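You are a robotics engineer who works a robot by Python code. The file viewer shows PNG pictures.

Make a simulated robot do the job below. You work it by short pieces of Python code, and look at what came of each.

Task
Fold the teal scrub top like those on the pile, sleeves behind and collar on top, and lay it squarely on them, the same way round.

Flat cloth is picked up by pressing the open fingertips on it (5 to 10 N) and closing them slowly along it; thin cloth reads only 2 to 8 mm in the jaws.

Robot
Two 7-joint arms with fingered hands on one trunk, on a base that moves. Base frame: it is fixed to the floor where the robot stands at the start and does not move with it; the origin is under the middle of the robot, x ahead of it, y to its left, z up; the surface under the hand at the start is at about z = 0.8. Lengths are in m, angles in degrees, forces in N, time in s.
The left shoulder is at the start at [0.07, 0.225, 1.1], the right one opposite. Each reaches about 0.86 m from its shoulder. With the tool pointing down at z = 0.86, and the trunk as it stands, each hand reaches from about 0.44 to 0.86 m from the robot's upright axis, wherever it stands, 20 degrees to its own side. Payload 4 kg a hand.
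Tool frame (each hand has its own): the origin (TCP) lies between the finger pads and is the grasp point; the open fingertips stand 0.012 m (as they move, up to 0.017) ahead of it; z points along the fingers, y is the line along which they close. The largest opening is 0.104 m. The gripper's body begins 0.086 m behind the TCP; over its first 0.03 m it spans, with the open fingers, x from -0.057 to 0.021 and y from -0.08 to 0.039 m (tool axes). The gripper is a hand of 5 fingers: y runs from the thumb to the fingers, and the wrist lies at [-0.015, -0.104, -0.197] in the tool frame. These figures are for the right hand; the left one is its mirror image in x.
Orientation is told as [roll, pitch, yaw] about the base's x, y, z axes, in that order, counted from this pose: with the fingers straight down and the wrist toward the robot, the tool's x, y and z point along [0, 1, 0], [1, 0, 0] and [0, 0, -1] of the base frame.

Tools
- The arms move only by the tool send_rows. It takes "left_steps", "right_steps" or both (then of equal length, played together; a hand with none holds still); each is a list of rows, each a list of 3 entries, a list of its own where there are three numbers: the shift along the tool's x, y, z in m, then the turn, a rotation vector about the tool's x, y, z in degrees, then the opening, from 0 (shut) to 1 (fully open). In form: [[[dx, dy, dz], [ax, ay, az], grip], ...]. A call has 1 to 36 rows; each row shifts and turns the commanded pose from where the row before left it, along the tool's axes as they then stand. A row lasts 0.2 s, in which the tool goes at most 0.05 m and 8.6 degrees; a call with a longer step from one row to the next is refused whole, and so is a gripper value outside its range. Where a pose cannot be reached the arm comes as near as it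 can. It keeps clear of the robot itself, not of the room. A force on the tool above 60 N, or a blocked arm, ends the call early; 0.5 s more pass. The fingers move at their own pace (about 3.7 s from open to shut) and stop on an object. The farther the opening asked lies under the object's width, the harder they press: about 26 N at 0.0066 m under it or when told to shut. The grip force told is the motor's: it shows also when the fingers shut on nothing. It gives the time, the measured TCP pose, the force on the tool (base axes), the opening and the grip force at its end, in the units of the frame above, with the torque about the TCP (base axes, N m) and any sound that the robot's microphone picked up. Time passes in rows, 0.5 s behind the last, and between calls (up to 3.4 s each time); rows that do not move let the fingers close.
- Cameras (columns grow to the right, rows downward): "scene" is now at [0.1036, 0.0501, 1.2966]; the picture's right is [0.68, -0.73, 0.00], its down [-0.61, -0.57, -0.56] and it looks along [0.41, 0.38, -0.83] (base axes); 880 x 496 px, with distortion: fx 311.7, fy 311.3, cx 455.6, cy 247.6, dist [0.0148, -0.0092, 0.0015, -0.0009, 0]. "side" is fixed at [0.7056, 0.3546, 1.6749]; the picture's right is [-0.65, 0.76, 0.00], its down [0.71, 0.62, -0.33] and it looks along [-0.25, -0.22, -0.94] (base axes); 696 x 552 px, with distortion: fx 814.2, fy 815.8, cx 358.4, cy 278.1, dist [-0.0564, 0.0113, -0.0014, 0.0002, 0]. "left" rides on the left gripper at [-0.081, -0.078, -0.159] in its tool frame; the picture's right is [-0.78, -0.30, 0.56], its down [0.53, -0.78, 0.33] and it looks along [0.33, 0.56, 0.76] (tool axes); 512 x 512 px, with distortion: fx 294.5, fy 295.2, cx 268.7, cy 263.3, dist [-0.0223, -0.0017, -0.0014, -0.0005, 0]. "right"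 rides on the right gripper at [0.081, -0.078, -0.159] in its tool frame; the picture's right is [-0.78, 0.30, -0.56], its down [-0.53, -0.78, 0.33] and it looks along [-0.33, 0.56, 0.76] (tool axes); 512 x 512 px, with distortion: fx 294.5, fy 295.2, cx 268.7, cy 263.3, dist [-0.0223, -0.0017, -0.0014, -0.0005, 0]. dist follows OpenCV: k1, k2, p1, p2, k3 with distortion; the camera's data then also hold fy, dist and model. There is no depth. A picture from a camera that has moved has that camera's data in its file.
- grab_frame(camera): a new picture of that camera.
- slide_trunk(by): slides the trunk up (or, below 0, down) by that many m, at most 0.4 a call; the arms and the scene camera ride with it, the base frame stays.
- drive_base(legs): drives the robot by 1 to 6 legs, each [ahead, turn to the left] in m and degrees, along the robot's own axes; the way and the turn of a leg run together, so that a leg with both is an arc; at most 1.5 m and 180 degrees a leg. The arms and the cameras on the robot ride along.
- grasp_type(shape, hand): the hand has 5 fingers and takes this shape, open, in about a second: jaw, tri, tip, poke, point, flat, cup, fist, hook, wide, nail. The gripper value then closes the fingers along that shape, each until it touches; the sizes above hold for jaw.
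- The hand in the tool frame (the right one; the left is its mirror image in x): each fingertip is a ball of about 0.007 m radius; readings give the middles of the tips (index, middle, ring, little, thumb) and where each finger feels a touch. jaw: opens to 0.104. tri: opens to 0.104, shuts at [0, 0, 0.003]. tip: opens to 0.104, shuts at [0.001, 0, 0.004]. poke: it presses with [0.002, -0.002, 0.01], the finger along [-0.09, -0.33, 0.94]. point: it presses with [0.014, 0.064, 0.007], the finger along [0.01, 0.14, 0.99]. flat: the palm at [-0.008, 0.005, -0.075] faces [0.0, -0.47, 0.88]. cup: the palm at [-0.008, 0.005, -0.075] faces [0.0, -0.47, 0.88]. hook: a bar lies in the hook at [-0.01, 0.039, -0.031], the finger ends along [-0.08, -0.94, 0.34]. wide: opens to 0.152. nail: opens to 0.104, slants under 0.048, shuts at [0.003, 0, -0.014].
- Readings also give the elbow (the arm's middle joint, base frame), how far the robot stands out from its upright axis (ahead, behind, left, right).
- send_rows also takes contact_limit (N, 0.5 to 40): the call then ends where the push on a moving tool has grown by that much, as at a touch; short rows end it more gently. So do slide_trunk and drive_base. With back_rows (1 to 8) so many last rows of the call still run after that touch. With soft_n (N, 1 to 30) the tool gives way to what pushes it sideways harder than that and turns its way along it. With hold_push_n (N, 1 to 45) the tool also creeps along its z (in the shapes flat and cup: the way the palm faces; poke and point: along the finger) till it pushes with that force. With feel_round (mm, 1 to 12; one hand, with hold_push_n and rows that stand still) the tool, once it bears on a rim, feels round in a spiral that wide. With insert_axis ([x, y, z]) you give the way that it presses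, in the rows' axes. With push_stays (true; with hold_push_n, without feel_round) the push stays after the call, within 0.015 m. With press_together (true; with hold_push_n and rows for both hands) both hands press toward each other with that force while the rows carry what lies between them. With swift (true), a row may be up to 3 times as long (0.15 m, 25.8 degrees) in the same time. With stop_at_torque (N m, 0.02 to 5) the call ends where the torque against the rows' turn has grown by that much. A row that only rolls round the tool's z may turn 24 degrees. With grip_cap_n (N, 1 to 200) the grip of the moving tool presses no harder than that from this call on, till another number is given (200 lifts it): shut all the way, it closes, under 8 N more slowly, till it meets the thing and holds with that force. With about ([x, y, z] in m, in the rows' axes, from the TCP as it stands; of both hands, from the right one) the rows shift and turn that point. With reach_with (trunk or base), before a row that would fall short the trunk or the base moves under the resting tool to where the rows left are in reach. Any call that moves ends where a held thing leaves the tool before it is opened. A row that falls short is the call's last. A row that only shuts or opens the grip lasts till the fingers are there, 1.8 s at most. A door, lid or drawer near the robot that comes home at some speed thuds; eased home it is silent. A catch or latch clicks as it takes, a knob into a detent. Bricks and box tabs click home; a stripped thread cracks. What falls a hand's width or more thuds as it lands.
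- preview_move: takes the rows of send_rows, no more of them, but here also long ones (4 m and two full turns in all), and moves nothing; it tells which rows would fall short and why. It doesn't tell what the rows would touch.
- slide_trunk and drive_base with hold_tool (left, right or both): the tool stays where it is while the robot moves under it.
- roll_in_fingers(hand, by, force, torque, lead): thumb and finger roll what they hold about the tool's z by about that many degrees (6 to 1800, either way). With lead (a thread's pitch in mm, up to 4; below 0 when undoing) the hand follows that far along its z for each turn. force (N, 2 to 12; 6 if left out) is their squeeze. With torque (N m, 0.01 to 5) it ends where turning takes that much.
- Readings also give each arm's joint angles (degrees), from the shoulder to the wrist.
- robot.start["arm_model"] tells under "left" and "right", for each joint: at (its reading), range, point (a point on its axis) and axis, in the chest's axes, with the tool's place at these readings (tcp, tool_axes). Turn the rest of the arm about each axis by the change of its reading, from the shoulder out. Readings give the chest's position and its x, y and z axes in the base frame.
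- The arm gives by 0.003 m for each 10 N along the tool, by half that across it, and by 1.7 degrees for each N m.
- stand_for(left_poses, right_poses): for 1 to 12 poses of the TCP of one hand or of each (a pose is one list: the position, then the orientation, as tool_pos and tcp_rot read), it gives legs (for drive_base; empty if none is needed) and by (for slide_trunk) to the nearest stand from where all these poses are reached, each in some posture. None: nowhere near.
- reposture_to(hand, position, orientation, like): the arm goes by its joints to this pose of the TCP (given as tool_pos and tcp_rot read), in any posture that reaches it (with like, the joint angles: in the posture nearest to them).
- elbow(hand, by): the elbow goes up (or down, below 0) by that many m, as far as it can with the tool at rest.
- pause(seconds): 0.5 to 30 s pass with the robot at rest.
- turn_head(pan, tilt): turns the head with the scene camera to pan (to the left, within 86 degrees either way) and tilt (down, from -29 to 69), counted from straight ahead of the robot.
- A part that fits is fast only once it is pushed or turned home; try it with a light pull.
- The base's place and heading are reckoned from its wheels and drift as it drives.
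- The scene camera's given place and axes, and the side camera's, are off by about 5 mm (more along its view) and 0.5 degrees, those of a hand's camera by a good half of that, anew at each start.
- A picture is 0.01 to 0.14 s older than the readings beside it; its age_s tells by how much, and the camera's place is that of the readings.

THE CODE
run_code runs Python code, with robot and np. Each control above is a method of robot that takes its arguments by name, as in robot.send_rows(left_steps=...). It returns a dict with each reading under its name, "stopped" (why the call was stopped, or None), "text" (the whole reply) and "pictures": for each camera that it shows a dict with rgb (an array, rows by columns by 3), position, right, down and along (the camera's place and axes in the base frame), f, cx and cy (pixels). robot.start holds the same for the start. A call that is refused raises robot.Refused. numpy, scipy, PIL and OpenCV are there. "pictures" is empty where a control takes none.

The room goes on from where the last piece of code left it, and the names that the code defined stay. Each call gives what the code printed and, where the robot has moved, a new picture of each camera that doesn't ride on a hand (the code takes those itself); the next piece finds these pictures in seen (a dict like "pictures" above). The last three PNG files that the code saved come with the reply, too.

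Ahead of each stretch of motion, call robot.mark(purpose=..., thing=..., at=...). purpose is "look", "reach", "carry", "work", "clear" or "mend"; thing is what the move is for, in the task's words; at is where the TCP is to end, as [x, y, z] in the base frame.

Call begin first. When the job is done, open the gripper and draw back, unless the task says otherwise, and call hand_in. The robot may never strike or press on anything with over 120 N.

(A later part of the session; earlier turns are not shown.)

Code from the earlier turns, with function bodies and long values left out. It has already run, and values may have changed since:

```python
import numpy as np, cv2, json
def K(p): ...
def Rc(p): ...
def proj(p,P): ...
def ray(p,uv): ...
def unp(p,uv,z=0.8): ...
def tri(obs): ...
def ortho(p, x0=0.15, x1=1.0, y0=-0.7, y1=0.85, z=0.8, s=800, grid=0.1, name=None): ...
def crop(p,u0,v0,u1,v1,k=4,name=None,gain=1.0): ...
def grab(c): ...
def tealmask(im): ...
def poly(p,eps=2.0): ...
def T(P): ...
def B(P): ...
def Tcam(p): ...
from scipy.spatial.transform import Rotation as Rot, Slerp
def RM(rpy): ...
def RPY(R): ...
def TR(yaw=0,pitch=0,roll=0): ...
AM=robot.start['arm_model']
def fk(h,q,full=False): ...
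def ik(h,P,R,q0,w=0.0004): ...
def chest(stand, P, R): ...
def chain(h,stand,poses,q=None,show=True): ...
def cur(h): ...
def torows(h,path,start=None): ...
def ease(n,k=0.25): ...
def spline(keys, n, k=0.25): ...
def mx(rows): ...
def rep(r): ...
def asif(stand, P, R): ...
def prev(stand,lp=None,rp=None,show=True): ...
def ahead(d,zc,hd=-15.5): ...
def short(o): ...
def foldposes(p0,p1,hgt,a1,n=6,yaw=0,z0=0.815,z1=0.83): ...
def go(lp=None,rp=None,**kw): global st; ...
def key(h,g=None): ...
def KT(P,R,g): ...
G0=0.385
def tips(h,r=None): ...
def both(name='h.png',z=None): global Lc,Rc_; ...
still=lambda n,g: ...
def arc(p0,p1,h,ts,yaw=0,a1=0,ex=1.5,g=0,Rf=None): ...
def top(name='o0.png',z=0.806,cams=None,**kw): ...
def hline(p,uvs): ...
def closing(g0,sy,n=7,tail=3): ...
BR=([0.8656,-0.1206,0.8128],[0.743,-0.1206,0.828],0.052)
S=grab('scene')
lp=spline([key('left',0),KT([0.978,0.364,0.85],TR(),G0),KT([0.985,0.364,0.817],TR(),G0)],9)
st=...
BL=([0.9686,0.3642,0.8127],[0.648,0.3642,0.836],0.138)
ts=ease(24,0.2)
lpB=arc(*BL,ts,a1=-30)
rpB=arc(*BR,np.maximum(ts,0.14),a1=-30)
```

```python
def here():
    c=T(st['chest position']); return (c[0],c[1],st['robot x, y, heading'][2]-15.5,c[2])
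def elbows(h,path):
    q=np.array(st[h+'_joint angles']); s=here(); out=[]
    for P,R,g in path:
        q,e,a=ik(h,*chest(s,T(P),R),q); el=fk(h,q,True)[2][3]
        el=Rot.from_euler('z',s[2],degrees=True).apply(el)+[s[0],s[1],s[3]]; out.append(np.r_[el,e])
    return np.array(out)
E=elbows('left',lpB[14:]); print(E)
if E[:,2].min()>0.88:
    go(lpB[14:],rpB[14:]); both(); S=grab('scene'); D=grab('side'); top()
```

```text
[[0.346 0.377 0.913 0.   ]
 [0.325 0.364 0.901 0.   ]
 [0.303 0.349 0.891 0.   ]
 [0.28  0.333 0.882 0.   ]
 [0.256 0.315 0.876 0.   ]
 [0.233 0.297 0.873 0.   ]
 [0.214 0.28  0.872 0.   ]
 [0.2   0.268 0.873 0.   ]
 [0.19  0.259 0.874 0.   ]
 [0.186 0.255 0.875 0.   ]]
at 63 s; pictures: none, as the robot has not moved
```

```python
st=robot.slide_trunk(by=0.055,hold_tool='both'); rep(st)
E=elbows('left',lpB[14:]); print(E[:,2].min())
print(short(robot.preview_move(left_steps=torows('left',lpB[14:]),right_steps=torows('right',rpB[14:]))))
if E[:,2].min()>0.895:
    go(lpB[14:],rpB[14:]); both(); S=grab('scene'); D=grab('side'); top()
```

```text
t 66.2 stopped None base [0.2195, 0.0017, -0.4] chest z 1.1978
  left T [0.7781, 0.3632, 0.948] rpy [  0.2 -17.3   0.2] F [-2.0, 0.2, -1.4] w 0.0055 gf 15.2 q [-17.3, 40.1, 44.1, 115.0, 46.7, -65.9, 1.7] elb [0.344 0.369 0.961]
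  right T [0.7924, -0.12, 0.8686] rpy [  0.  -18.   -0.1] F [0.3, -1.7, -0.1] w 0.0049 gf 26.2 q [75.4, 8.7, -103.8, 91.3, -163.3, 65.7, -88.0] elb [ 0.515 -0.41   1.11 ]
0.9342376047655014
['right hand would fall short: row 9 (row 9: joint 3, 5 at its end (1 is at the shoulder); short by 0.006 m and 1.0 degrees; another posture of the arm reaches the last pos']
t 68.8 stopped None base [0.2195, 0.0017, -0.4] chest z 1.1987
  left T [0.6517, 0.3643, 0.8409] rpy [ -0.3 -29.7   0.2] F [-0.2, 0.0, -0.5] w 0.0055 gf 14.7 q [-40.3, 11.6, 49.8, 118.9, 67.7, -34.0, -33.8] elb [0.173 0.271 0.946]
  right T [0.7477, -0.1191, 0.8343] rpy [ -0.5 -28.4  -0.3] F [0.2, -2.2, 0.5] w 0.0049 gf 25.6 q [97.5, -14.1, -146.8, 98.2, -163.7, 70.5, -33.7] elb [ 0.548 -0.293  1.224]
   ['right hand out of reach, approached as far as the arm can: row 9 (row 9: joint 3, 5 at its end (1 is at the shoulder); short by 0.006 m and 1.0 degrees)', "left joints allow a turn about the tool's z of: [230.0, -40.0]", "right joints allow a turn about the tool's z of: [310.0, 0.0]"]
at 70 s; pictures: scene, side, h.png, o0.png
```

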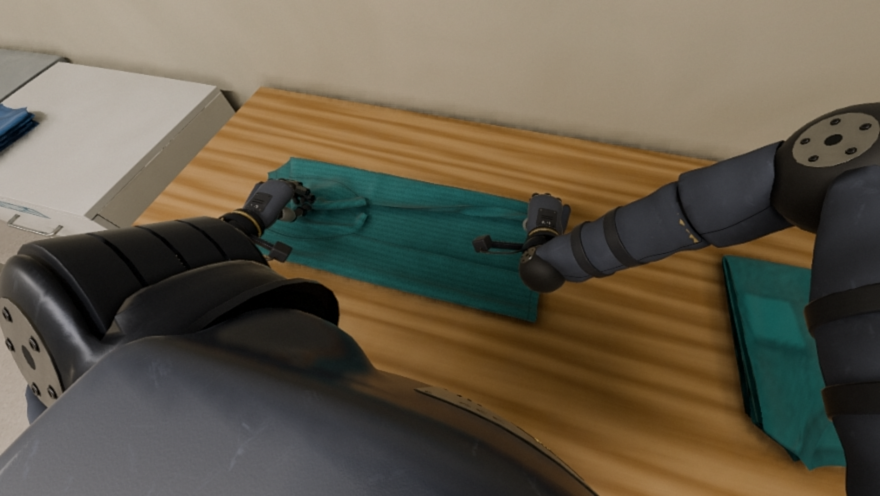

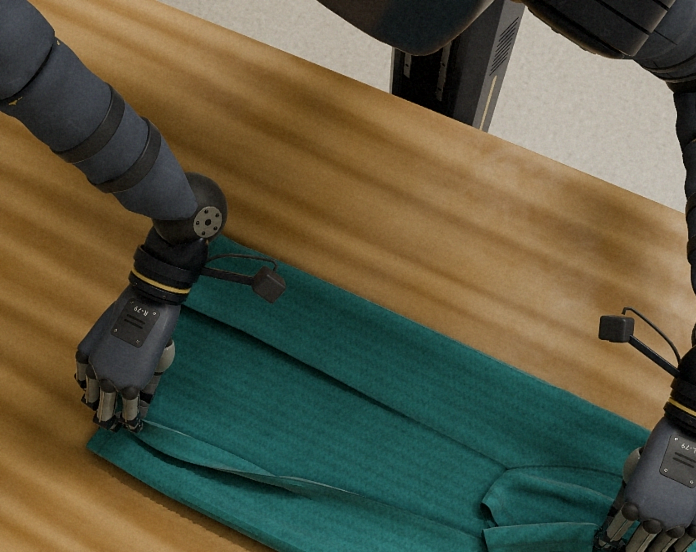

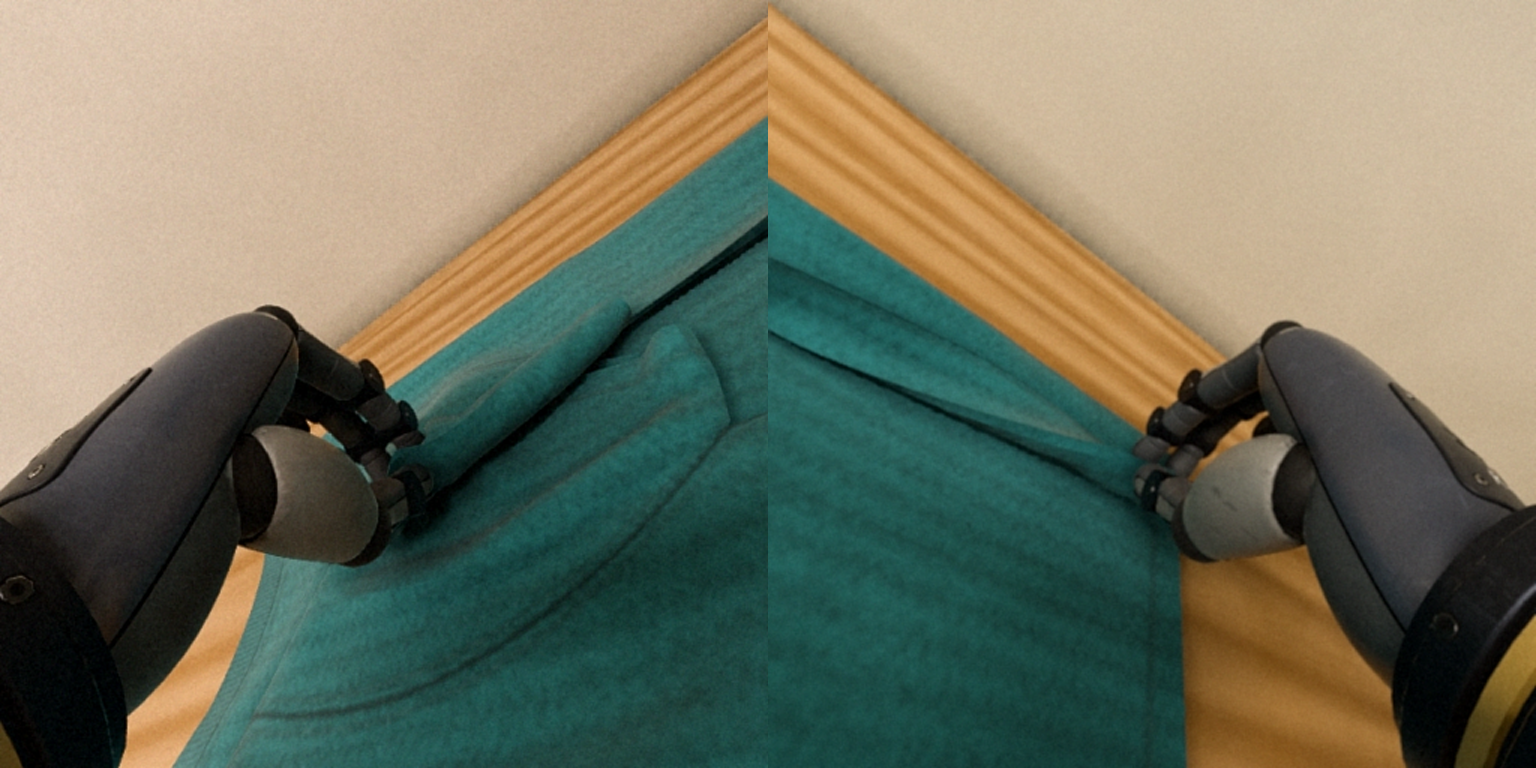

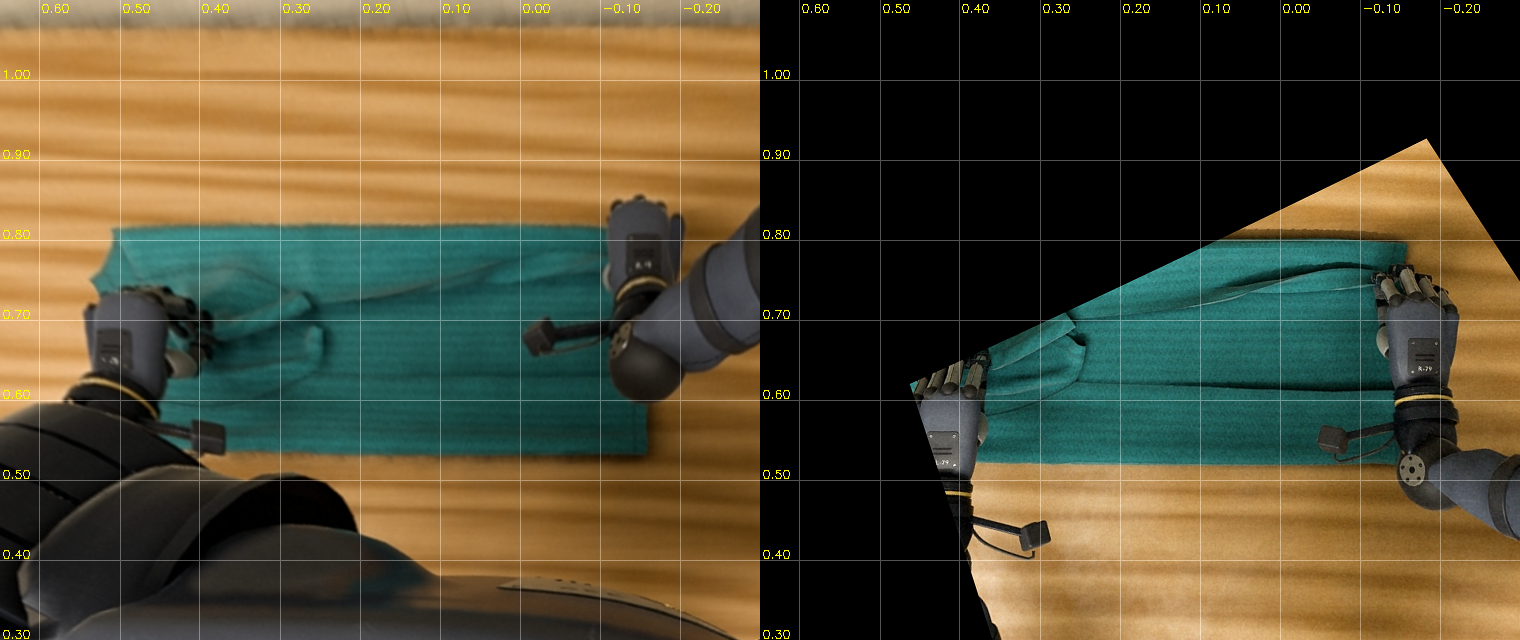

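```python
robot.mark(purpose='clear',thing='far side flap of the teal scrub top',at=B([0.62,0.364,0.84]).tolist())
lp=spline([key('left',0),KT([0.632,0.364,0.838],TR(0,-12),0.35)],7); rp=spline([key('right',0),KT([0.728,-0.12,0.828],TR(0,-5),0.35)],7)
print(short(robot.preview_move(left_steps=torows('left',lp),right_steps=torows('right',rp))))
go(lp,rp); both(); S=grab('scene'); D=grab('side'); top()
```

```text
['every row is in reach']
t 71.9 stopped None base [0.2194, 0.0017, -0.4] chest z 1.1983
  left T [0.6317, 0.3644, 0.8383] rpy [  0.  -11.8  -0.3] F [0.0, 0.7, -0.3] w 0.0345 gf 0.0 q [-40.0, 18.8, 51.6, 123.2, 53.1, -55.2, -13.9] elb [0.192 0.307 0.955]
  right T [0.7276, -0.1202, 0.8285] rpy [ 0.  -5.3 -0.2] F [-0.1, -1.5, 0.7] w 0.0351 gf 0.0 q [98.2, -3.6, -133.7, 96.4, -141.3, 52.4, -62.1] elb [ 0.543 -0.349  1.232]
   ["left joints allow a turn about the tool's z of: [210.0, -290.0]", "right joints allow a turn about the tool's z of: [100.0, -80.0]"]
at 72 s; pictures: scene, side, h.png, o0.png
```

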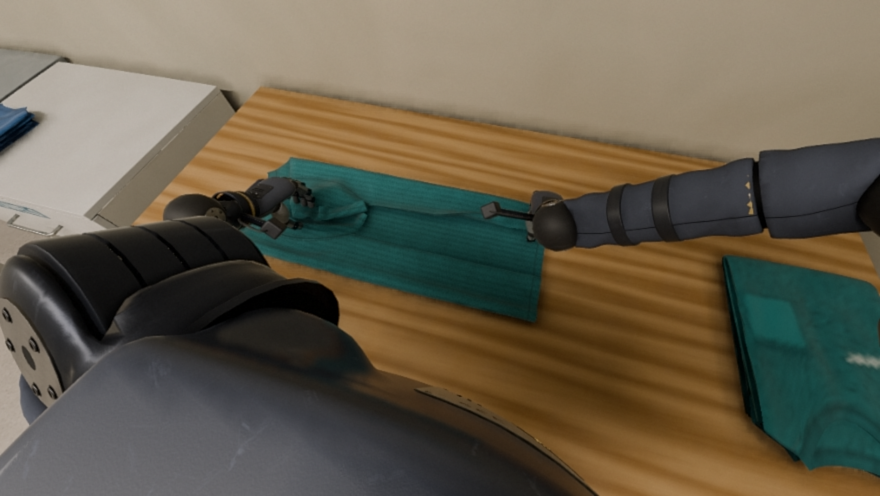

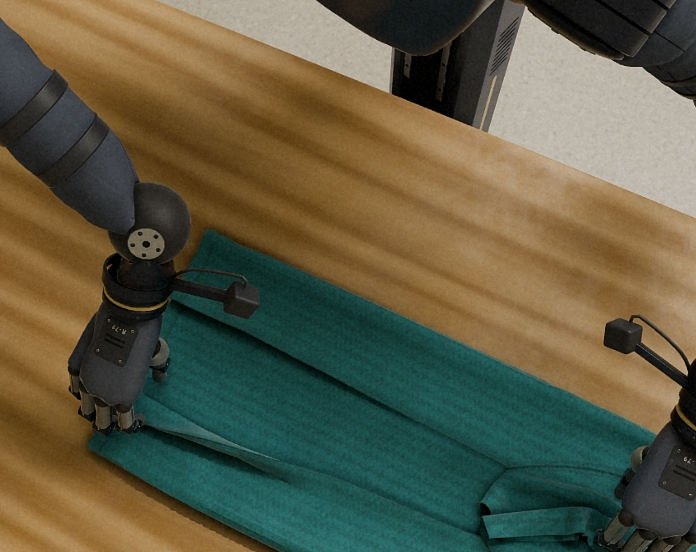

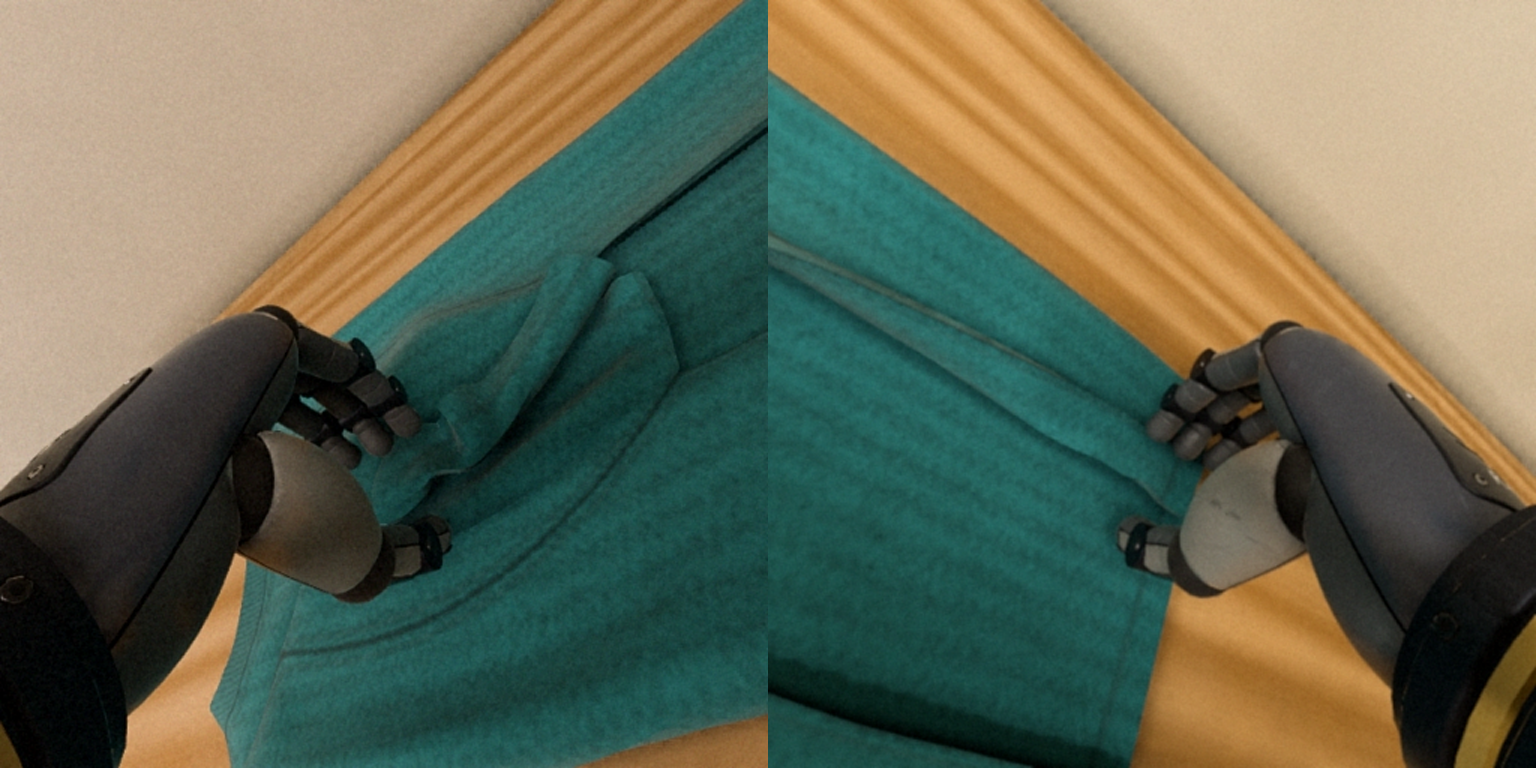

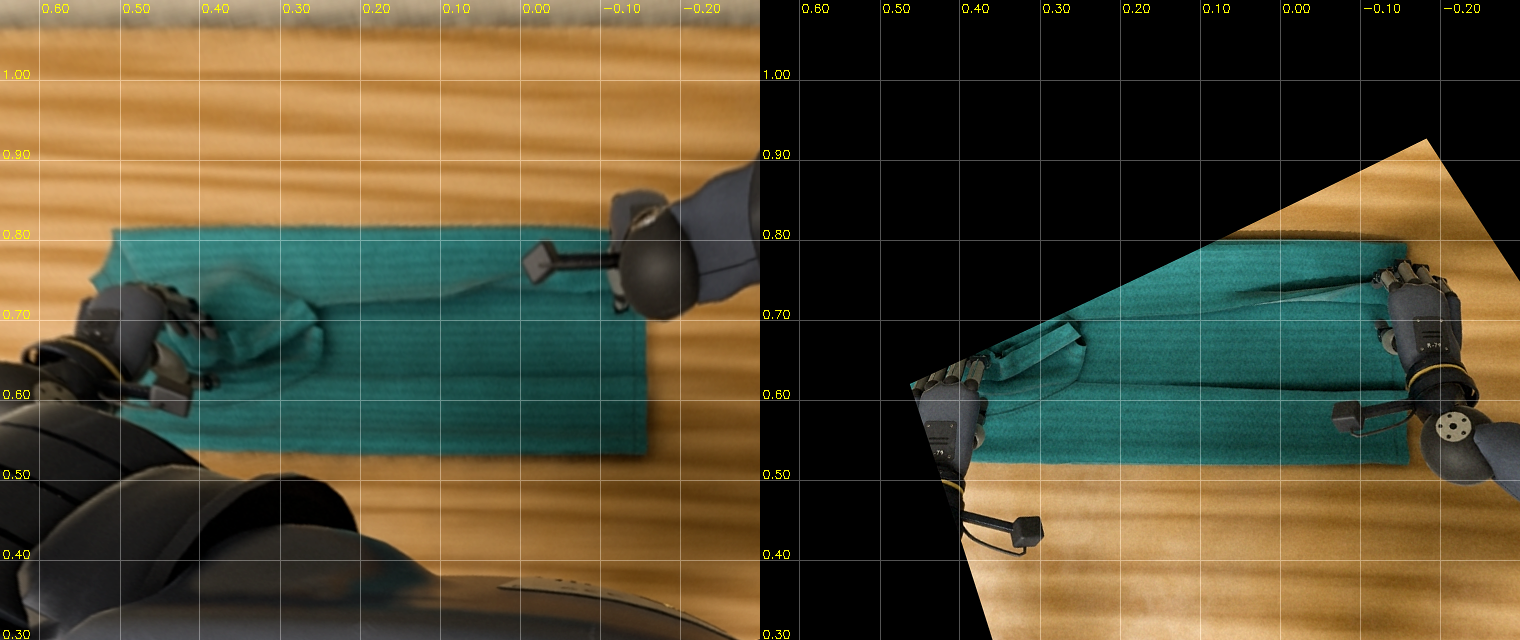

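```python
def tt(obs):
    X,e=tri(obs); return T(X).round(3),np.round(e,4)
print(tt([(Lc,(614/1.5,265/1.5)),(D,(483,516))]))
print(tt([(Lc,(572/1.5,254/1.5)),(D,(489,538))]))
print(tt([(Lc,(637/1.5,272/1.5)),(D,(482,502))]))
crop(D,440,440,660,552,k=5,name='c1.png',gain=1.8)
crop(Lc,230,140,480,380,k=4,name='c2.png',gain=1.7)
```

```text
(array([0.681, 0.246, 0.827]), array([0.002, 0.002]))
(array([0.699, 0.258, 0.832]), array([0.003, 0.003]))
(array([0.669, 0.241, 0.827]), array([0.001, 0.001]))
at 72 s; pictures: c1.png, c2.png
```

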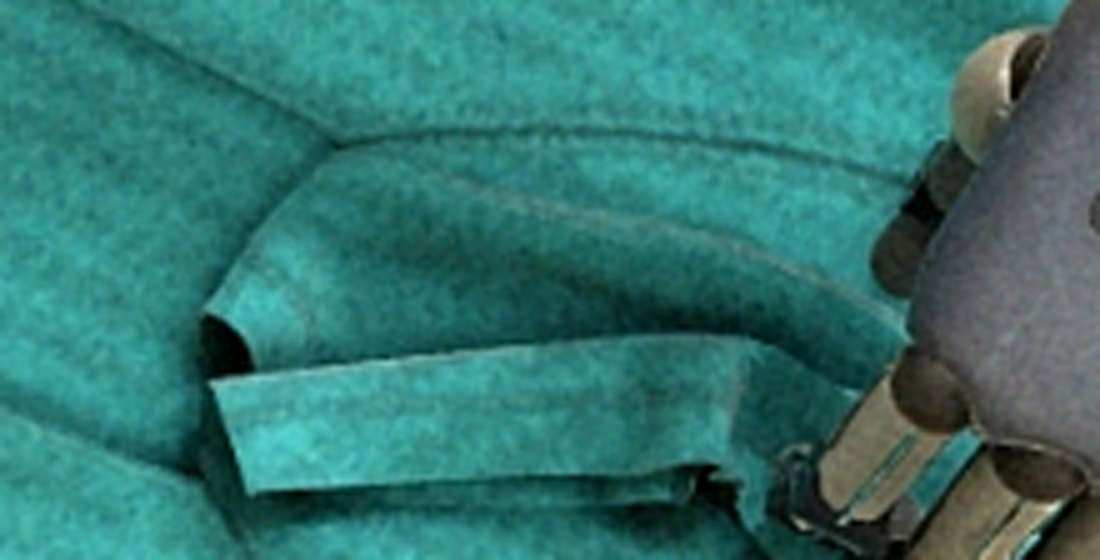

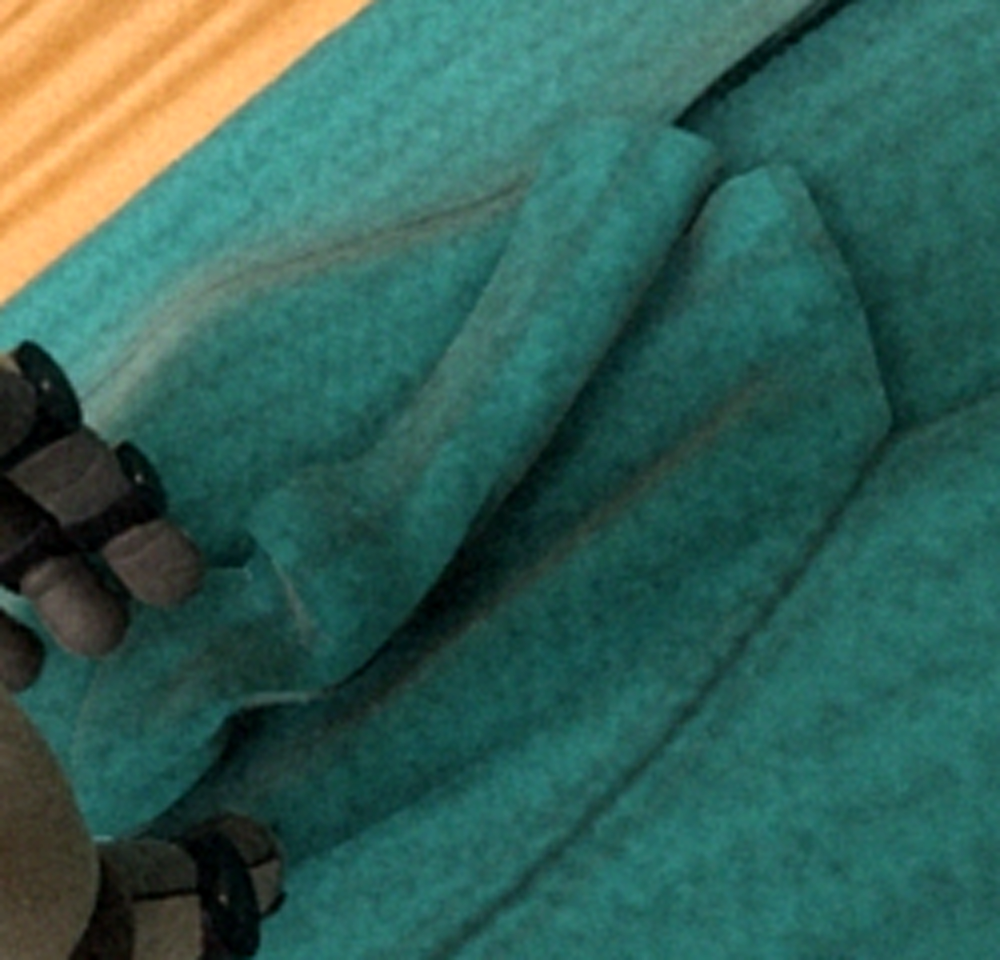

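```python
robot.mark(purpose='work',thing='smooth the edge of the far flap and sleeve of the teal scrub top',at=B([0.56,0.36,0.87]).tolist())
Rb=TR(0,12); o=np.array([-0.0235,0,0.016])
fl=[(0.685,0.335,0.848),(0.712,0.305,0.835),(0.703,0.305,0.818),(0.65,0.322,0.8175),(0.59,0.345,0.817),(0.575,0.355,0.85)]
fr=[(0.765,-0.06,0.845),(0.762,0.025,0.835),(0.752,0.012,0.812),(0.732,-0.05,0.8105),(0.685,-0.122,0.8105),(0.672,-0.13,0.85)]
lp=spline([key('left',0.35)]+[KT(np.array(t)+o,TR(0,12 if i else 2),0.35) for i,t in enumerate(fl)],24,k=0.12)
rp=spline([key('right',0.35)]+[KT(np.array(t)+o,Rb,0.35) for t in fr],24,k=0.12)
o_=robot.preview_move(left_steps=torows('left',lp),right_steps=torows('right',rp)); print(short(o_),mx(torows('left',lp)),mx(torows('right',rp)), elbows('left',lp)[:,2].min())
if 'every row' in o_['text']:
    go(lp,rp); both(); S=grab('scene'); D=grab('side'); top()
```

```text
['every row is in reach'] (np.float64(0.016206363636449138), np.float64(2.4651504947263043)) (np.float64(0.024189790761568984), np.float64(3.1911822952276996)) 0.9553407025433827
t 77.7 stopped None base [0.2194, 0.0017, -0.4] chest z 1.1982
  left T [0.5514, 0.3552, 0.8659] rpy [ 0.2 11.8  0. ] F [1.3, 1.3, -1.1] w 0.0348 gf 0.1 q [-47.2, 27.3, 57.7, 131.8, 55.4, -82.6, 0.1] elb [0.191 0.354 0.996]
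  right T [0.6487, -0.1304, 0.8652] rpy [-0.1 12.   0.2] F [0.6, -0.4, 0.0] w 0.0351 gf 0.1 q [75.1, 14.9, -95.9, 106.5, -131.4, 80.1, -99.6] elb [ 0.501 -0.442  1.113]
   ["left joints allow a turn about the tool's z of: [210.0, -60.0]", "right joints allow a turn about the tool's z of: [310.0, -50.0]"]
at 78 s; pictures: scene, side, h.png, o0.png
```

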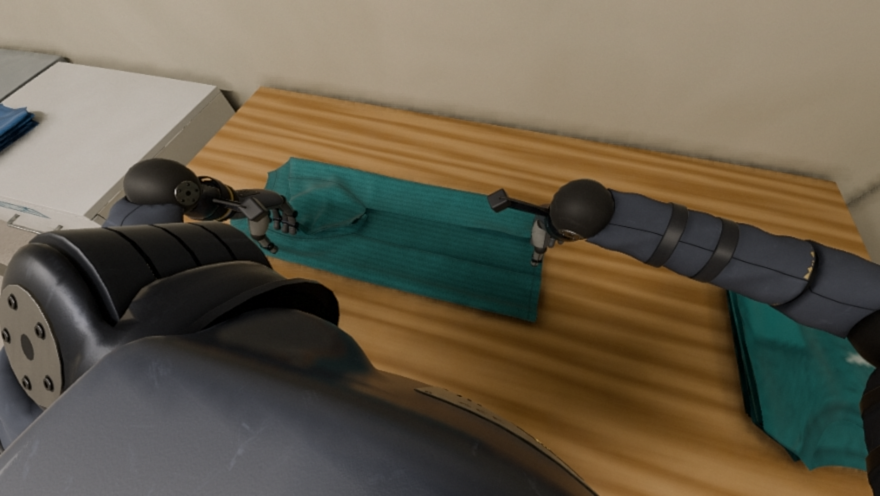

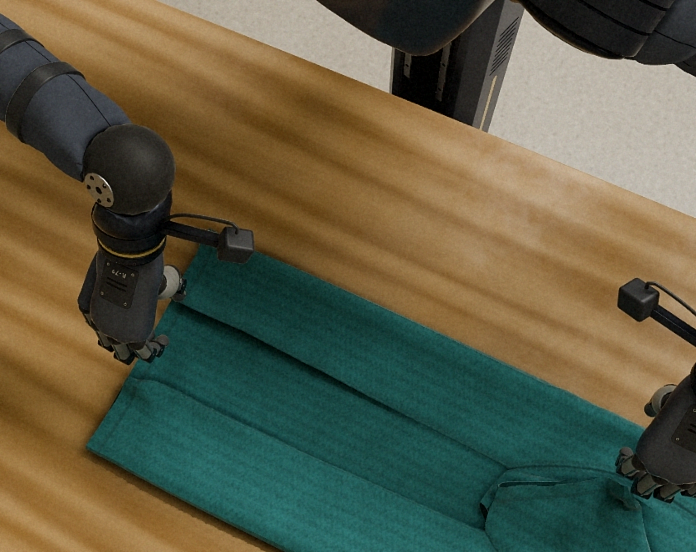

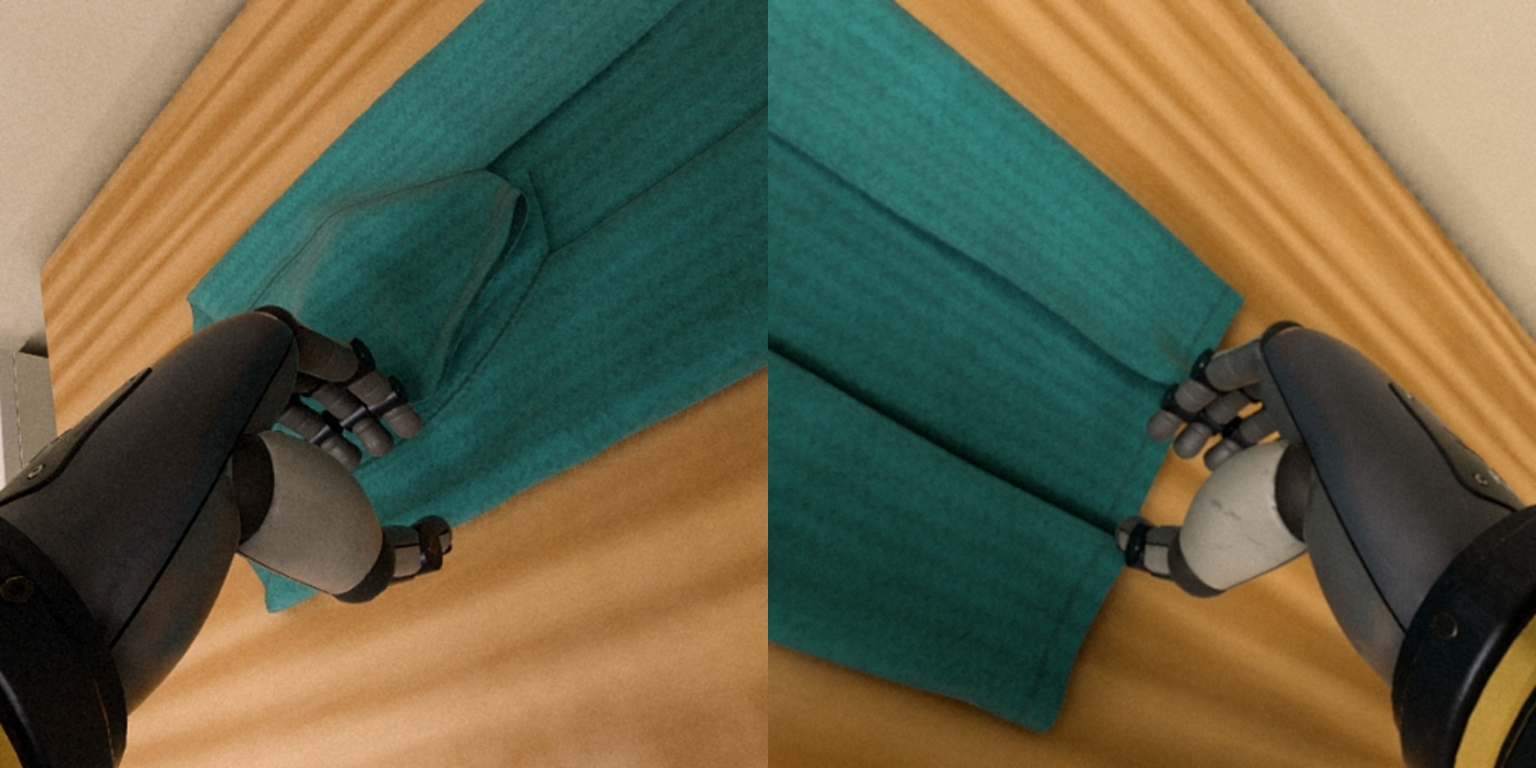

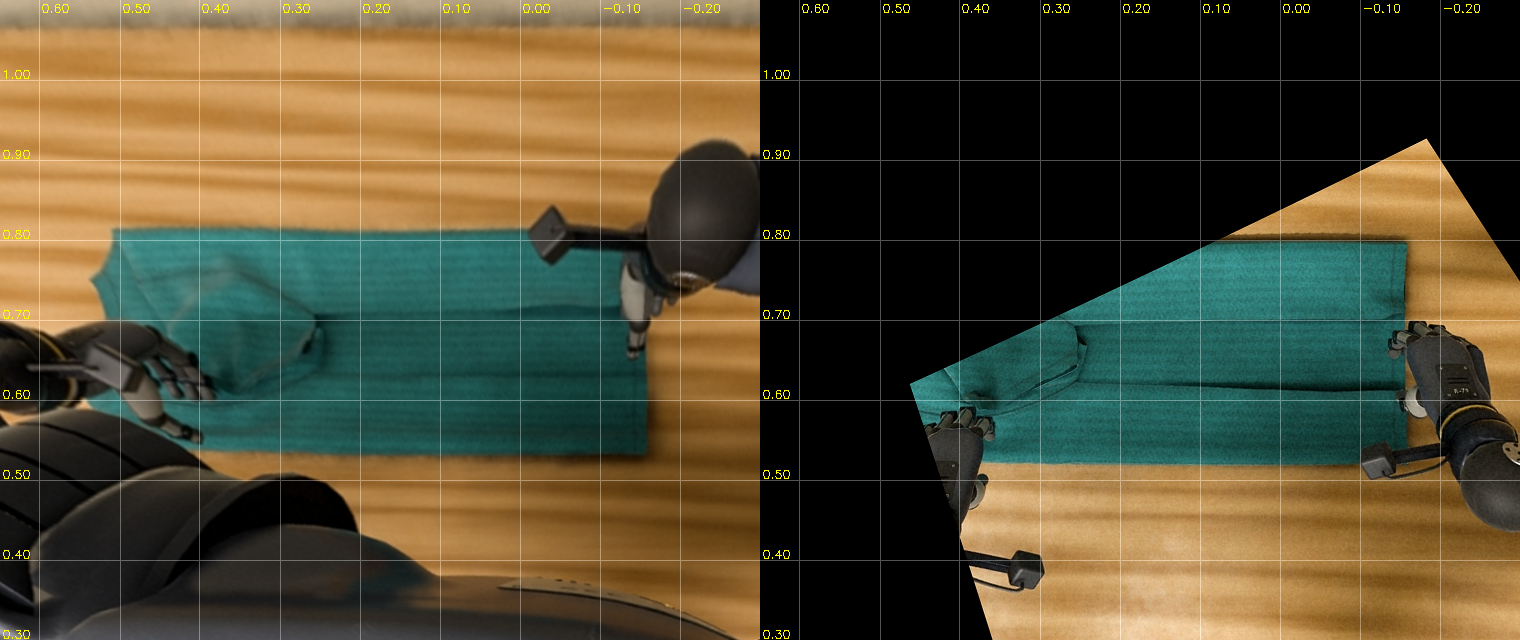

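```python
import time
def seqC(vf,yl=-80,yr=90):
    l=[([0.565,-0.115,0.90],TR(yl)),([0.565,-0.115,0.815],TR(yl))]; r=[([0.755,-0.115,0.90],TR(yr)),([0.755,-0.115,0.815],TR(yr))]
    for v,z in[(-0.1+(vf+0.1)*.5,0.95),(vf,1.08),(vf+0.14,0.98),(vf+0.275,0.835),(vf+0.29,0.90)]:
        l.append(([0.565,v,z],TR(yl))); r.append(([0.755,v,z],TR(yr)))
    return l,r
def seqD(vf,yl=75,yr=105):
    l=[([0.56,vf+0.15,0.92],TR(0)),([0.565,vf+0.03,0.88],TR(yl)),([0.565,vf+0.03,0.82],TR(yl)),([0.565,vf+0.08,1.0],TR(yl)),([0.565,vf+0.1,1.22],TR(yl))]
    r=[([0.76,vf+0.15,0.92],TR(95)),([0.765,vf+0.03,0.88],TR(yr)),([0.765,vf+0.03,0.82],TR(yr)),([0.765,vf+0.08,1.0],TR(yr)),([0.765,vf+0.1,1.22],TR(yr))]
    return l,r
print(here())
t0=time.time()
for stand in[(0.11,-0.10,25,1.2),(0.15,-0.085,25,1.2),(0.13,-0.11,35,1.2),(0.2,-0.06,20,1.2)]:
  for vf in(-0.08,0.0):
    l,r_=seqC(vf); l2,r2=seqD(vf)
    o=prev(stand,l+l2,r_+r2,show=False); print(stand,vf,short(o))
print(time.time()-t0)
```

```text
(np.float64(0.21193959280329447), np.float64(-0.05825717983539654), -15.9, np.float64(1.1982))
(0.11, -0.1, 25, 1.2) -0.08 ['left hand would fall short: row 1, 2, 4, 5, 10 (row 1: joint 4 at its end (1 is at the shoulder); short by 0.6 m and 100.0 degrees; another posture of the arm reaches the', 'right hand would fall short: row 1, 2, 3, 4, 5, 6, 7, 8, 9, 10, 11, 12 (row 1: joint 7 at its end (1 is at the shoulder); short by 0.124 m and 17.0 degrees; another postu']
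(0.11, -0.1, 25, 1.2) 0.0 ['left hand would fall short: row 1, 2 (row 1: joint 4 at its end (1 is at the shoulder); short by 0.6 m and 100.0 degrees; another posture of the arm reaches the last pose', 'right hand would fall short: row 1, 2, 3, 4, 5, 6, 7, 8, 9, 10, 11, 12 (row 1: joint 7 at its end (1 is at the shoulder); short by 0.124 m and 17.0 degrees; the last pose']
(0.15, -0.085, 25, 1.2) -0.08 ['left hand would fall short: row 1, 2, 3, 4, 5, 10 (row 1: joint 4 at its end (1 is at the shoulder); short by 0.593 m and 101.0 degrees; another posture of the arm reache', 'right hand would fall short: row 1, 2, 3, 4, 5, 6, 7, 8, 9, 10, 11, 12 (row 1: joint 7 at its end (1 is at the shoulder); short by 0.111 m and 16.0 degrees; another postu']
(0.15, -0.085, 25, 1.2) 0.0 ['left hand would fall short: row 1, 2, 3, 4, 5 (row 1: joint 4 at its end (1 is at the shoulder); short by 0.593 m and 101.0 degrees; another posture of the arm reaches th', 'right hand would fall short: row 1, 2, 3, 4, 5, 6, 7, 8, 9, 10, 11, 12 (row 1: joint 7 at its end (1 is at the shoulder); short by 0.111 m and 16.0 degrees; another postu']
(0.13, -0.11, 35, 1.2) -0.08 ['left hand would fall short: row 1, 2, 3, 4, 5, 9, 10, 11, 12 (row 1: joint 4 at its end (1 is at the shoulder); short by 0.646 m and 111.0 degrees; the last pose is in re', 'right hand would fall short: row 1, 2, 3, 4, 5, 6, 7, 8, 9, 10, 11, 12 (row 1: joint 7 at its end (1 is at the shoulder); short by 0.127 m and 12.0 degrees; another postu']
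(0.13, -0.11, 35, 1.2) 0.0 ['left hand would fall short: row 1, 2, 3, 4, 5 (row 1: joint 4 at its end (1 is at the shoulder); short by 0.646 m and 111.0 degrees; another posture of the arm reaches th', 'right hand would fall short: row 1, 2, 3, 4, 5, 6, 7, 8, 9, 10, 11, 12 (row 1: joint 7 at its end (1 is at the shoulder); short by 0.127 m and 12.0 degrees; another postu']
(0.2, -0.06, 20, 1.2) -0.08 ['left hand would fall short: row 1, 2, 3, 4, 5, 6 (row 1: joint 4 at its end (1 is at the shoulder); short by 0.569 m and 97.0 degrees; another posture of the arm reaches ', 'right hand would fall short: row 1, 2, 3, 4, 5, 6, 7, 8, 9, 10, 11, 12 (row 1: joint 7 at its end (1 is at the shoulder); short by 0.089 m and 17.0 degrees; another postu']
(0.2, -0.06, 20, 1.2) 0.0 ['left hand would fall short: row 1, 2, 3, 4, 5 (row 1: joint 4 at its end (1 is at the shoulder); short by 0.569 m and 97.0 degrees; another posture of the arm reaches the', 'right hand would fall short: row 1, 2, 3, 4, 5, 6, 7, 8, 9, 10, 11, 12 (row 1: joint 7 at its end (1 is at the shoulder); short by 0.089 m and 17.0 degrees; another postu']
9.126100778579712
at 78 s; pictures: scene, side
```

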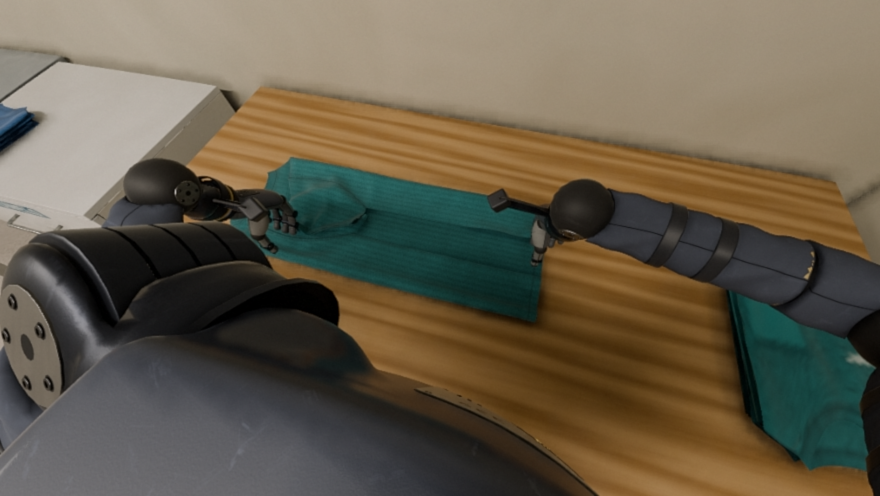

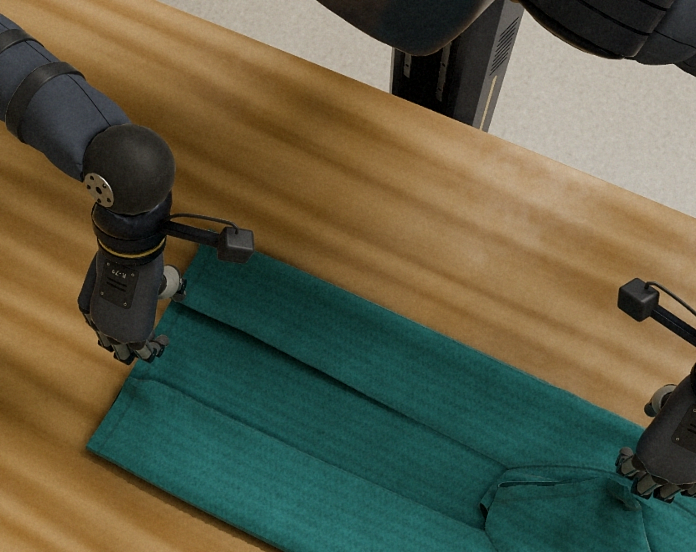

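```python
def rodv(a,th):
    th=np.atleast_1d(th); Kx=np.array([[0,-a[2],a[1]],[a[2],0,-a[0]],[-a[1],a[0],0]])
    return np.eye(3)+np.sin(th)[:,None,None]*Kx+(1-np.cos(th))[:,None,None]*(Kx@Kx)
def pk1(a,p,q):
    p=p-(p@a)[...,None]*a; q=q-(q@a)[...,None]*a
    return np.arctan2(np.cross(p,q)@a,(p*q).sum(-1))
def dec3(Rm,a1,a2,a3):
    # Rm = R(a1)R(a2)R(a3), two solutions
    n=len(Rm); q=Rm@a3; c=a1@a2; cr=np.cross(a1,a2)
    al=(c*(a2@a3)-q@a1)/(c*c-1); be=(c*(q@a1)-a2@a3)/(c*c-1)
    g2=np.maximum((1-al**2-be**2-2*al*be*c)/(cr@cr),0); out=[]
    for s in(1,-1):
        z=al[:,None]*a1+be[:,None]*a2+s*np.sqrt(g2)[:,None]*cr
        t2=pk1(a2,np.tile(a3,(n,1)),z); t1=pk1(a1,z,q)
        R3=np.transpose(rodv(a1,t1)@rodv(a2,t2),(0,2,1))@Rm
        t3=pk1(a3,np.tile(a2,(n,1)),R3@a2); out.append(np.stack([t1,t2,t3],1))
    return out
PH=np.radians(np.arange(-180,180,5.))
def aik(h,P,R):
    m=AM[h]; A=np.array(m['axis']); A/=np.linalg.norm(A,axis=1)[:,None]; Pt=np.array(m['point']); at=np.array(m['at']); lo,hi=np.array(m['range']).T
    R0=np.array(m['tool_axes']).T; S_=Pt[1]; W0=Pt[5]; W=P+R@R0.T@(W0-np.array(m['tcp']))
    g=np.radians(np.linspace(8,144,137)-at[3]); Ws=rodv(A[3],g)@(W0-Pt[3])+Pt[3]; dd=np.linalg.norm(Ws-S_,axis=1); d=np.linalg.norm(W-S_)
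    i0=dd.argmax()
    if d>dd[i0] or d<dd[-1]: return None
    t4=np.interp(d,dd[i0:][::-1],g[i0:][::-1]); R4=rodv(A[3],t4)[0]; w=R4@(W0-Pt[3])+Pt[3]-S_; w/=np.linalg.norm(w)
    e=Pt[3]-S_; e1=e-(e@w)*w; e1/=np.linalg.norm(e1)
    n=(W-S_)/d; dn=np.array([0,0,-1.]); dn=dn-(dn@n)*n; dn/=np.linalg.norm(dn)
    Rs0=np.c_[n,dn,np.cross(n,dn)]@np.c_[w,e1,np.cross(w,e1)].T
    Rs=rodv(n,PH*(1 if h=='left' else -1))@Rs0   # 0: elbow down, 90: out
    Rw=np.transpose(Rs@R4,(0,2,1))@R@R0.T
    Q=[]
    for s in dec3(Rs,*A[:3]):
        for wv in dec3(Rw,*A[4:]):
            q=np.degrees(np.c_[s,np.full(len(s),t4),wv])+at; q=(q+180)%360-180; Q.append(q)
    Q=np.array(Q); mg=np.minimum(Q-lo,hi-Q).min(2)
    return Q,mg,Rs@e+S_,W
def segd(a,b,c):
    t=np.clip(((c-a)*(b-a)).sum(-1)/((b-a)**2).sum(-1),0,1); return np.linalg.norm(a+t[...,None]*(b-a)-c,axis=-1)
def states(h,stand,P,R,mgmin=4,wall=-0.85,fam=True):
    o=aik(h,*chest(stand,P,R))
    if o is None: return np.zeros((0,7)),np.zeros(0),np.zeros((0,3)),np.zeros(0)
    Q,mg,E,W=o; Rz=Rot.from_euler('z',stand[2],degrees=True).as_matrix(); Et=E@Rz.T+[stand[0],stand[1],stand[3]]
    S_=np.array(AM[h]['point'][1])
    ok=((Et[:,2]>0.90)|(Et[:,0]<0.18))&(Et[:,1]>wall)
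    for t in np.linspace(0,1,6):
        for X in(E+(W-E)*t,S_+(E-S_)*(0.5+t/2)):
            ok&=~((((X[:,0]-0.02)/0.185)**2+(X[:,1]/0.215)**2<1)&(X[:,2]>-0.28)&(X[:,2]<0.4))
    m=(mg>mgmin)&ok[None,:]
    if fam: m&=(Q[...,5]*(1 if h=='right' else -1)>0)
    ii,jj=np.nonzero(m); return Q[ii,jj],mg[ii,jj],Et[jj],np.degrees(PH[jj])
for h in('left','right'):
    p,R=cur(h); Q,mg,E,ph=states(h,here(),T(p),R); i=np.abs(Q-st[h+'_joint angles']).max(1).argmin(); print(h,Q[i].round(0),st[h+'_joint angles'],ph[i],E[i],T(st[h+'_elbow']),ph.min(),ph.max())
def rng(ph):
    if len(ph)==0: return '-'
    ph=np.unique(ph.round()); br=np.nonzero(np.diff(ph)>6)[0]; s=np.r_[0,br+1]; e=np.r_[br,len(ph)-1]
    return ','.join('%d..%d'%(ph[a],ph[b]) for a,b in zip(s,e))
for stand in[(0.12,-0.10,25,1.2),(0.12,-0.2,45,1.2),(0.212,-0.058,-16,1.2)]:
  print(stand)
  for h,P in(('right',[0.755,-0.1,0.815]),('right',[0.755,-0.1,1.2]),('left',[0.565,-0.1,0.815]),('left',[0.565,-0.1,1.2])):
    print(' ',h,P,{y:rng(states(h,stand,P,TR(y))[3]) for y in(-120,-90,-60,-30,0,30,60,75,90,105,120)})
```

```text
left [-48.  28.  58. 132.  56. -82.   1.] [-47.2, 27.3, 57.7, 131.8, 55.4, -82.6, 0.1] 59.99999999999999 [0.189 0.357 1.001] [0.191 0.354 0.996] -160.0 175.0
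right [  75.   15.  -96.  106. -131.   80. -100.] [75.1, 14.9, -95.9, 106.5, -131.4, 80.1, -99.6] 85.0 [ 0.501 -0.442  1.114] [ 0.501 -0.442  1.113] 40.0 150.0
(0.12, -0.1, 25, 1.2)
  right [0.755, -0.1, 0.815] {-120: '-140..-130,-55..-50,90..140', -90: '-30..-20,85..135', -60: '-25..10,70..135', -30: '-25..15,70..130', 0: '65..130', 30: '35..125', 60: '-135..-130,-10..60', 75: '-135..-120,-15..130', 90: '-135..-105,-65..-65,-15..130', 105: '-140..-60,-15..135', 120: '-140..-70,0..135'}
  right [0.755, -0.1, 1.2] {-120: '-', -90: '-', -60: '120..140', -30: '100..135', 0: '70..130', 30: '45..130', 60: '-145..-140,120..130', 75: '-150..-130,35..130', 90: '-150..-115,35..130', 105: '-150..-125,45..125', 120: '-150..-140,60..125'}
  left [0.565, -0.1, 0.815] {-120: '30..120', -90: '10..125', -60: '5..145', -30: '5..135', 0: '10..120', 30: '20..95', 60: '-', 75: '-', 90: '-', 105: '-', 120: '-'}
  left [0.565, -0.1, 1.2] {-120: '65..115', -90: '40..125,165..170', -60: '40..140,170..175', -30: '45..165', 0: '70..170', 30: '100..160', 60: '-', 75: '-', 90: '-', 105: '-', 120: '-'}
(0.12, -0.2, 45, 1.2)
  right [0.755, -0.1, 0.815] {-120: '-140..-60,90..135', -90: '-135..-130,-45..-35,90..135', -60: '-35..-5,80..130', -30: '-30..-15,15..15,65..130', 0: '70..125', 30: '-135..-125,40..120', 60: '-135..-100,20..40,85..120', 75: '-140..-70,-15..-5,5..125', 90: '-140..-65,-15..125', 105: '-140..-70,-10..130', 120: '-140..-80,5..130'}
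  right [0.755, -0.1, 1.2] {-120: '-', -90: '-140..-130', -60: '125..125', -30: '105..130', 0: '80..130', 30: '-155..-145,55..135', 60: '-165..-125,60..80,135..135', 75: '-165..-100,100..140', 90: '-165..-110,35..140', 105: '-165..-120,40..140', 120: '-165..-130,50..140'}
  left [0.565, -0.1, 0.815] {-120: '-', -90: '-', -60: '20..120', -30: '10..125', 0: '15..110', 30: '35..75', 60: '-', 75: '-', 90: '-', 105: '-', 120: '-'}
  left [0.565, -0.1, 1.2] {-120: '-', -90: '-', -60: '60..130', -30: '60..150', 0: '70..165', 30: '105..150', 60: '-', 75: '-', 90: '-', 105: '-', 120: '-'}
(0.212, -0.058, -16, 1.2)
  right [0.755, -0.1, 0.815] {-120: '-', -90: '-', -60: '60..105', -30: '10..10,65..135', 0: '60..140', 30: '40..140', 60: '-5..140', 75: '-5..140', 90: '0..140', 105: '5..140', 120: '-'}
  right [0.755, -0.1, 1.2] {-120: '-', -90: '-', -60: '115..140', -30: '85..170', 0: '55..175', 30: '30..145', 60: '20..35,100..160', 75: '20..155', 90: '30..155', 105: '40..155', 120: '-'}
  left [0.565, -0.1, 0.815] {-120: '30..130', -90: '35..125', -60: '30..125', -30: '30..125', 0: '30..30,70..130', 30: '95..100', 60: '-', 75: '95..140', 90: '90..145', 105: '85..140', 120: '80..140'}
  left [0.565, -0.1, 1.2] {-120: '40..115', -90: '45..130', -60: '60..130', -30: '85..140', 0: '110..150', 30: '125..160', 60: '135..165', 75: '145..170', 90: '160..175', 105: '-', 120: '140..145'}
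at 78 s; pictures: none, as the robot has not moved
```

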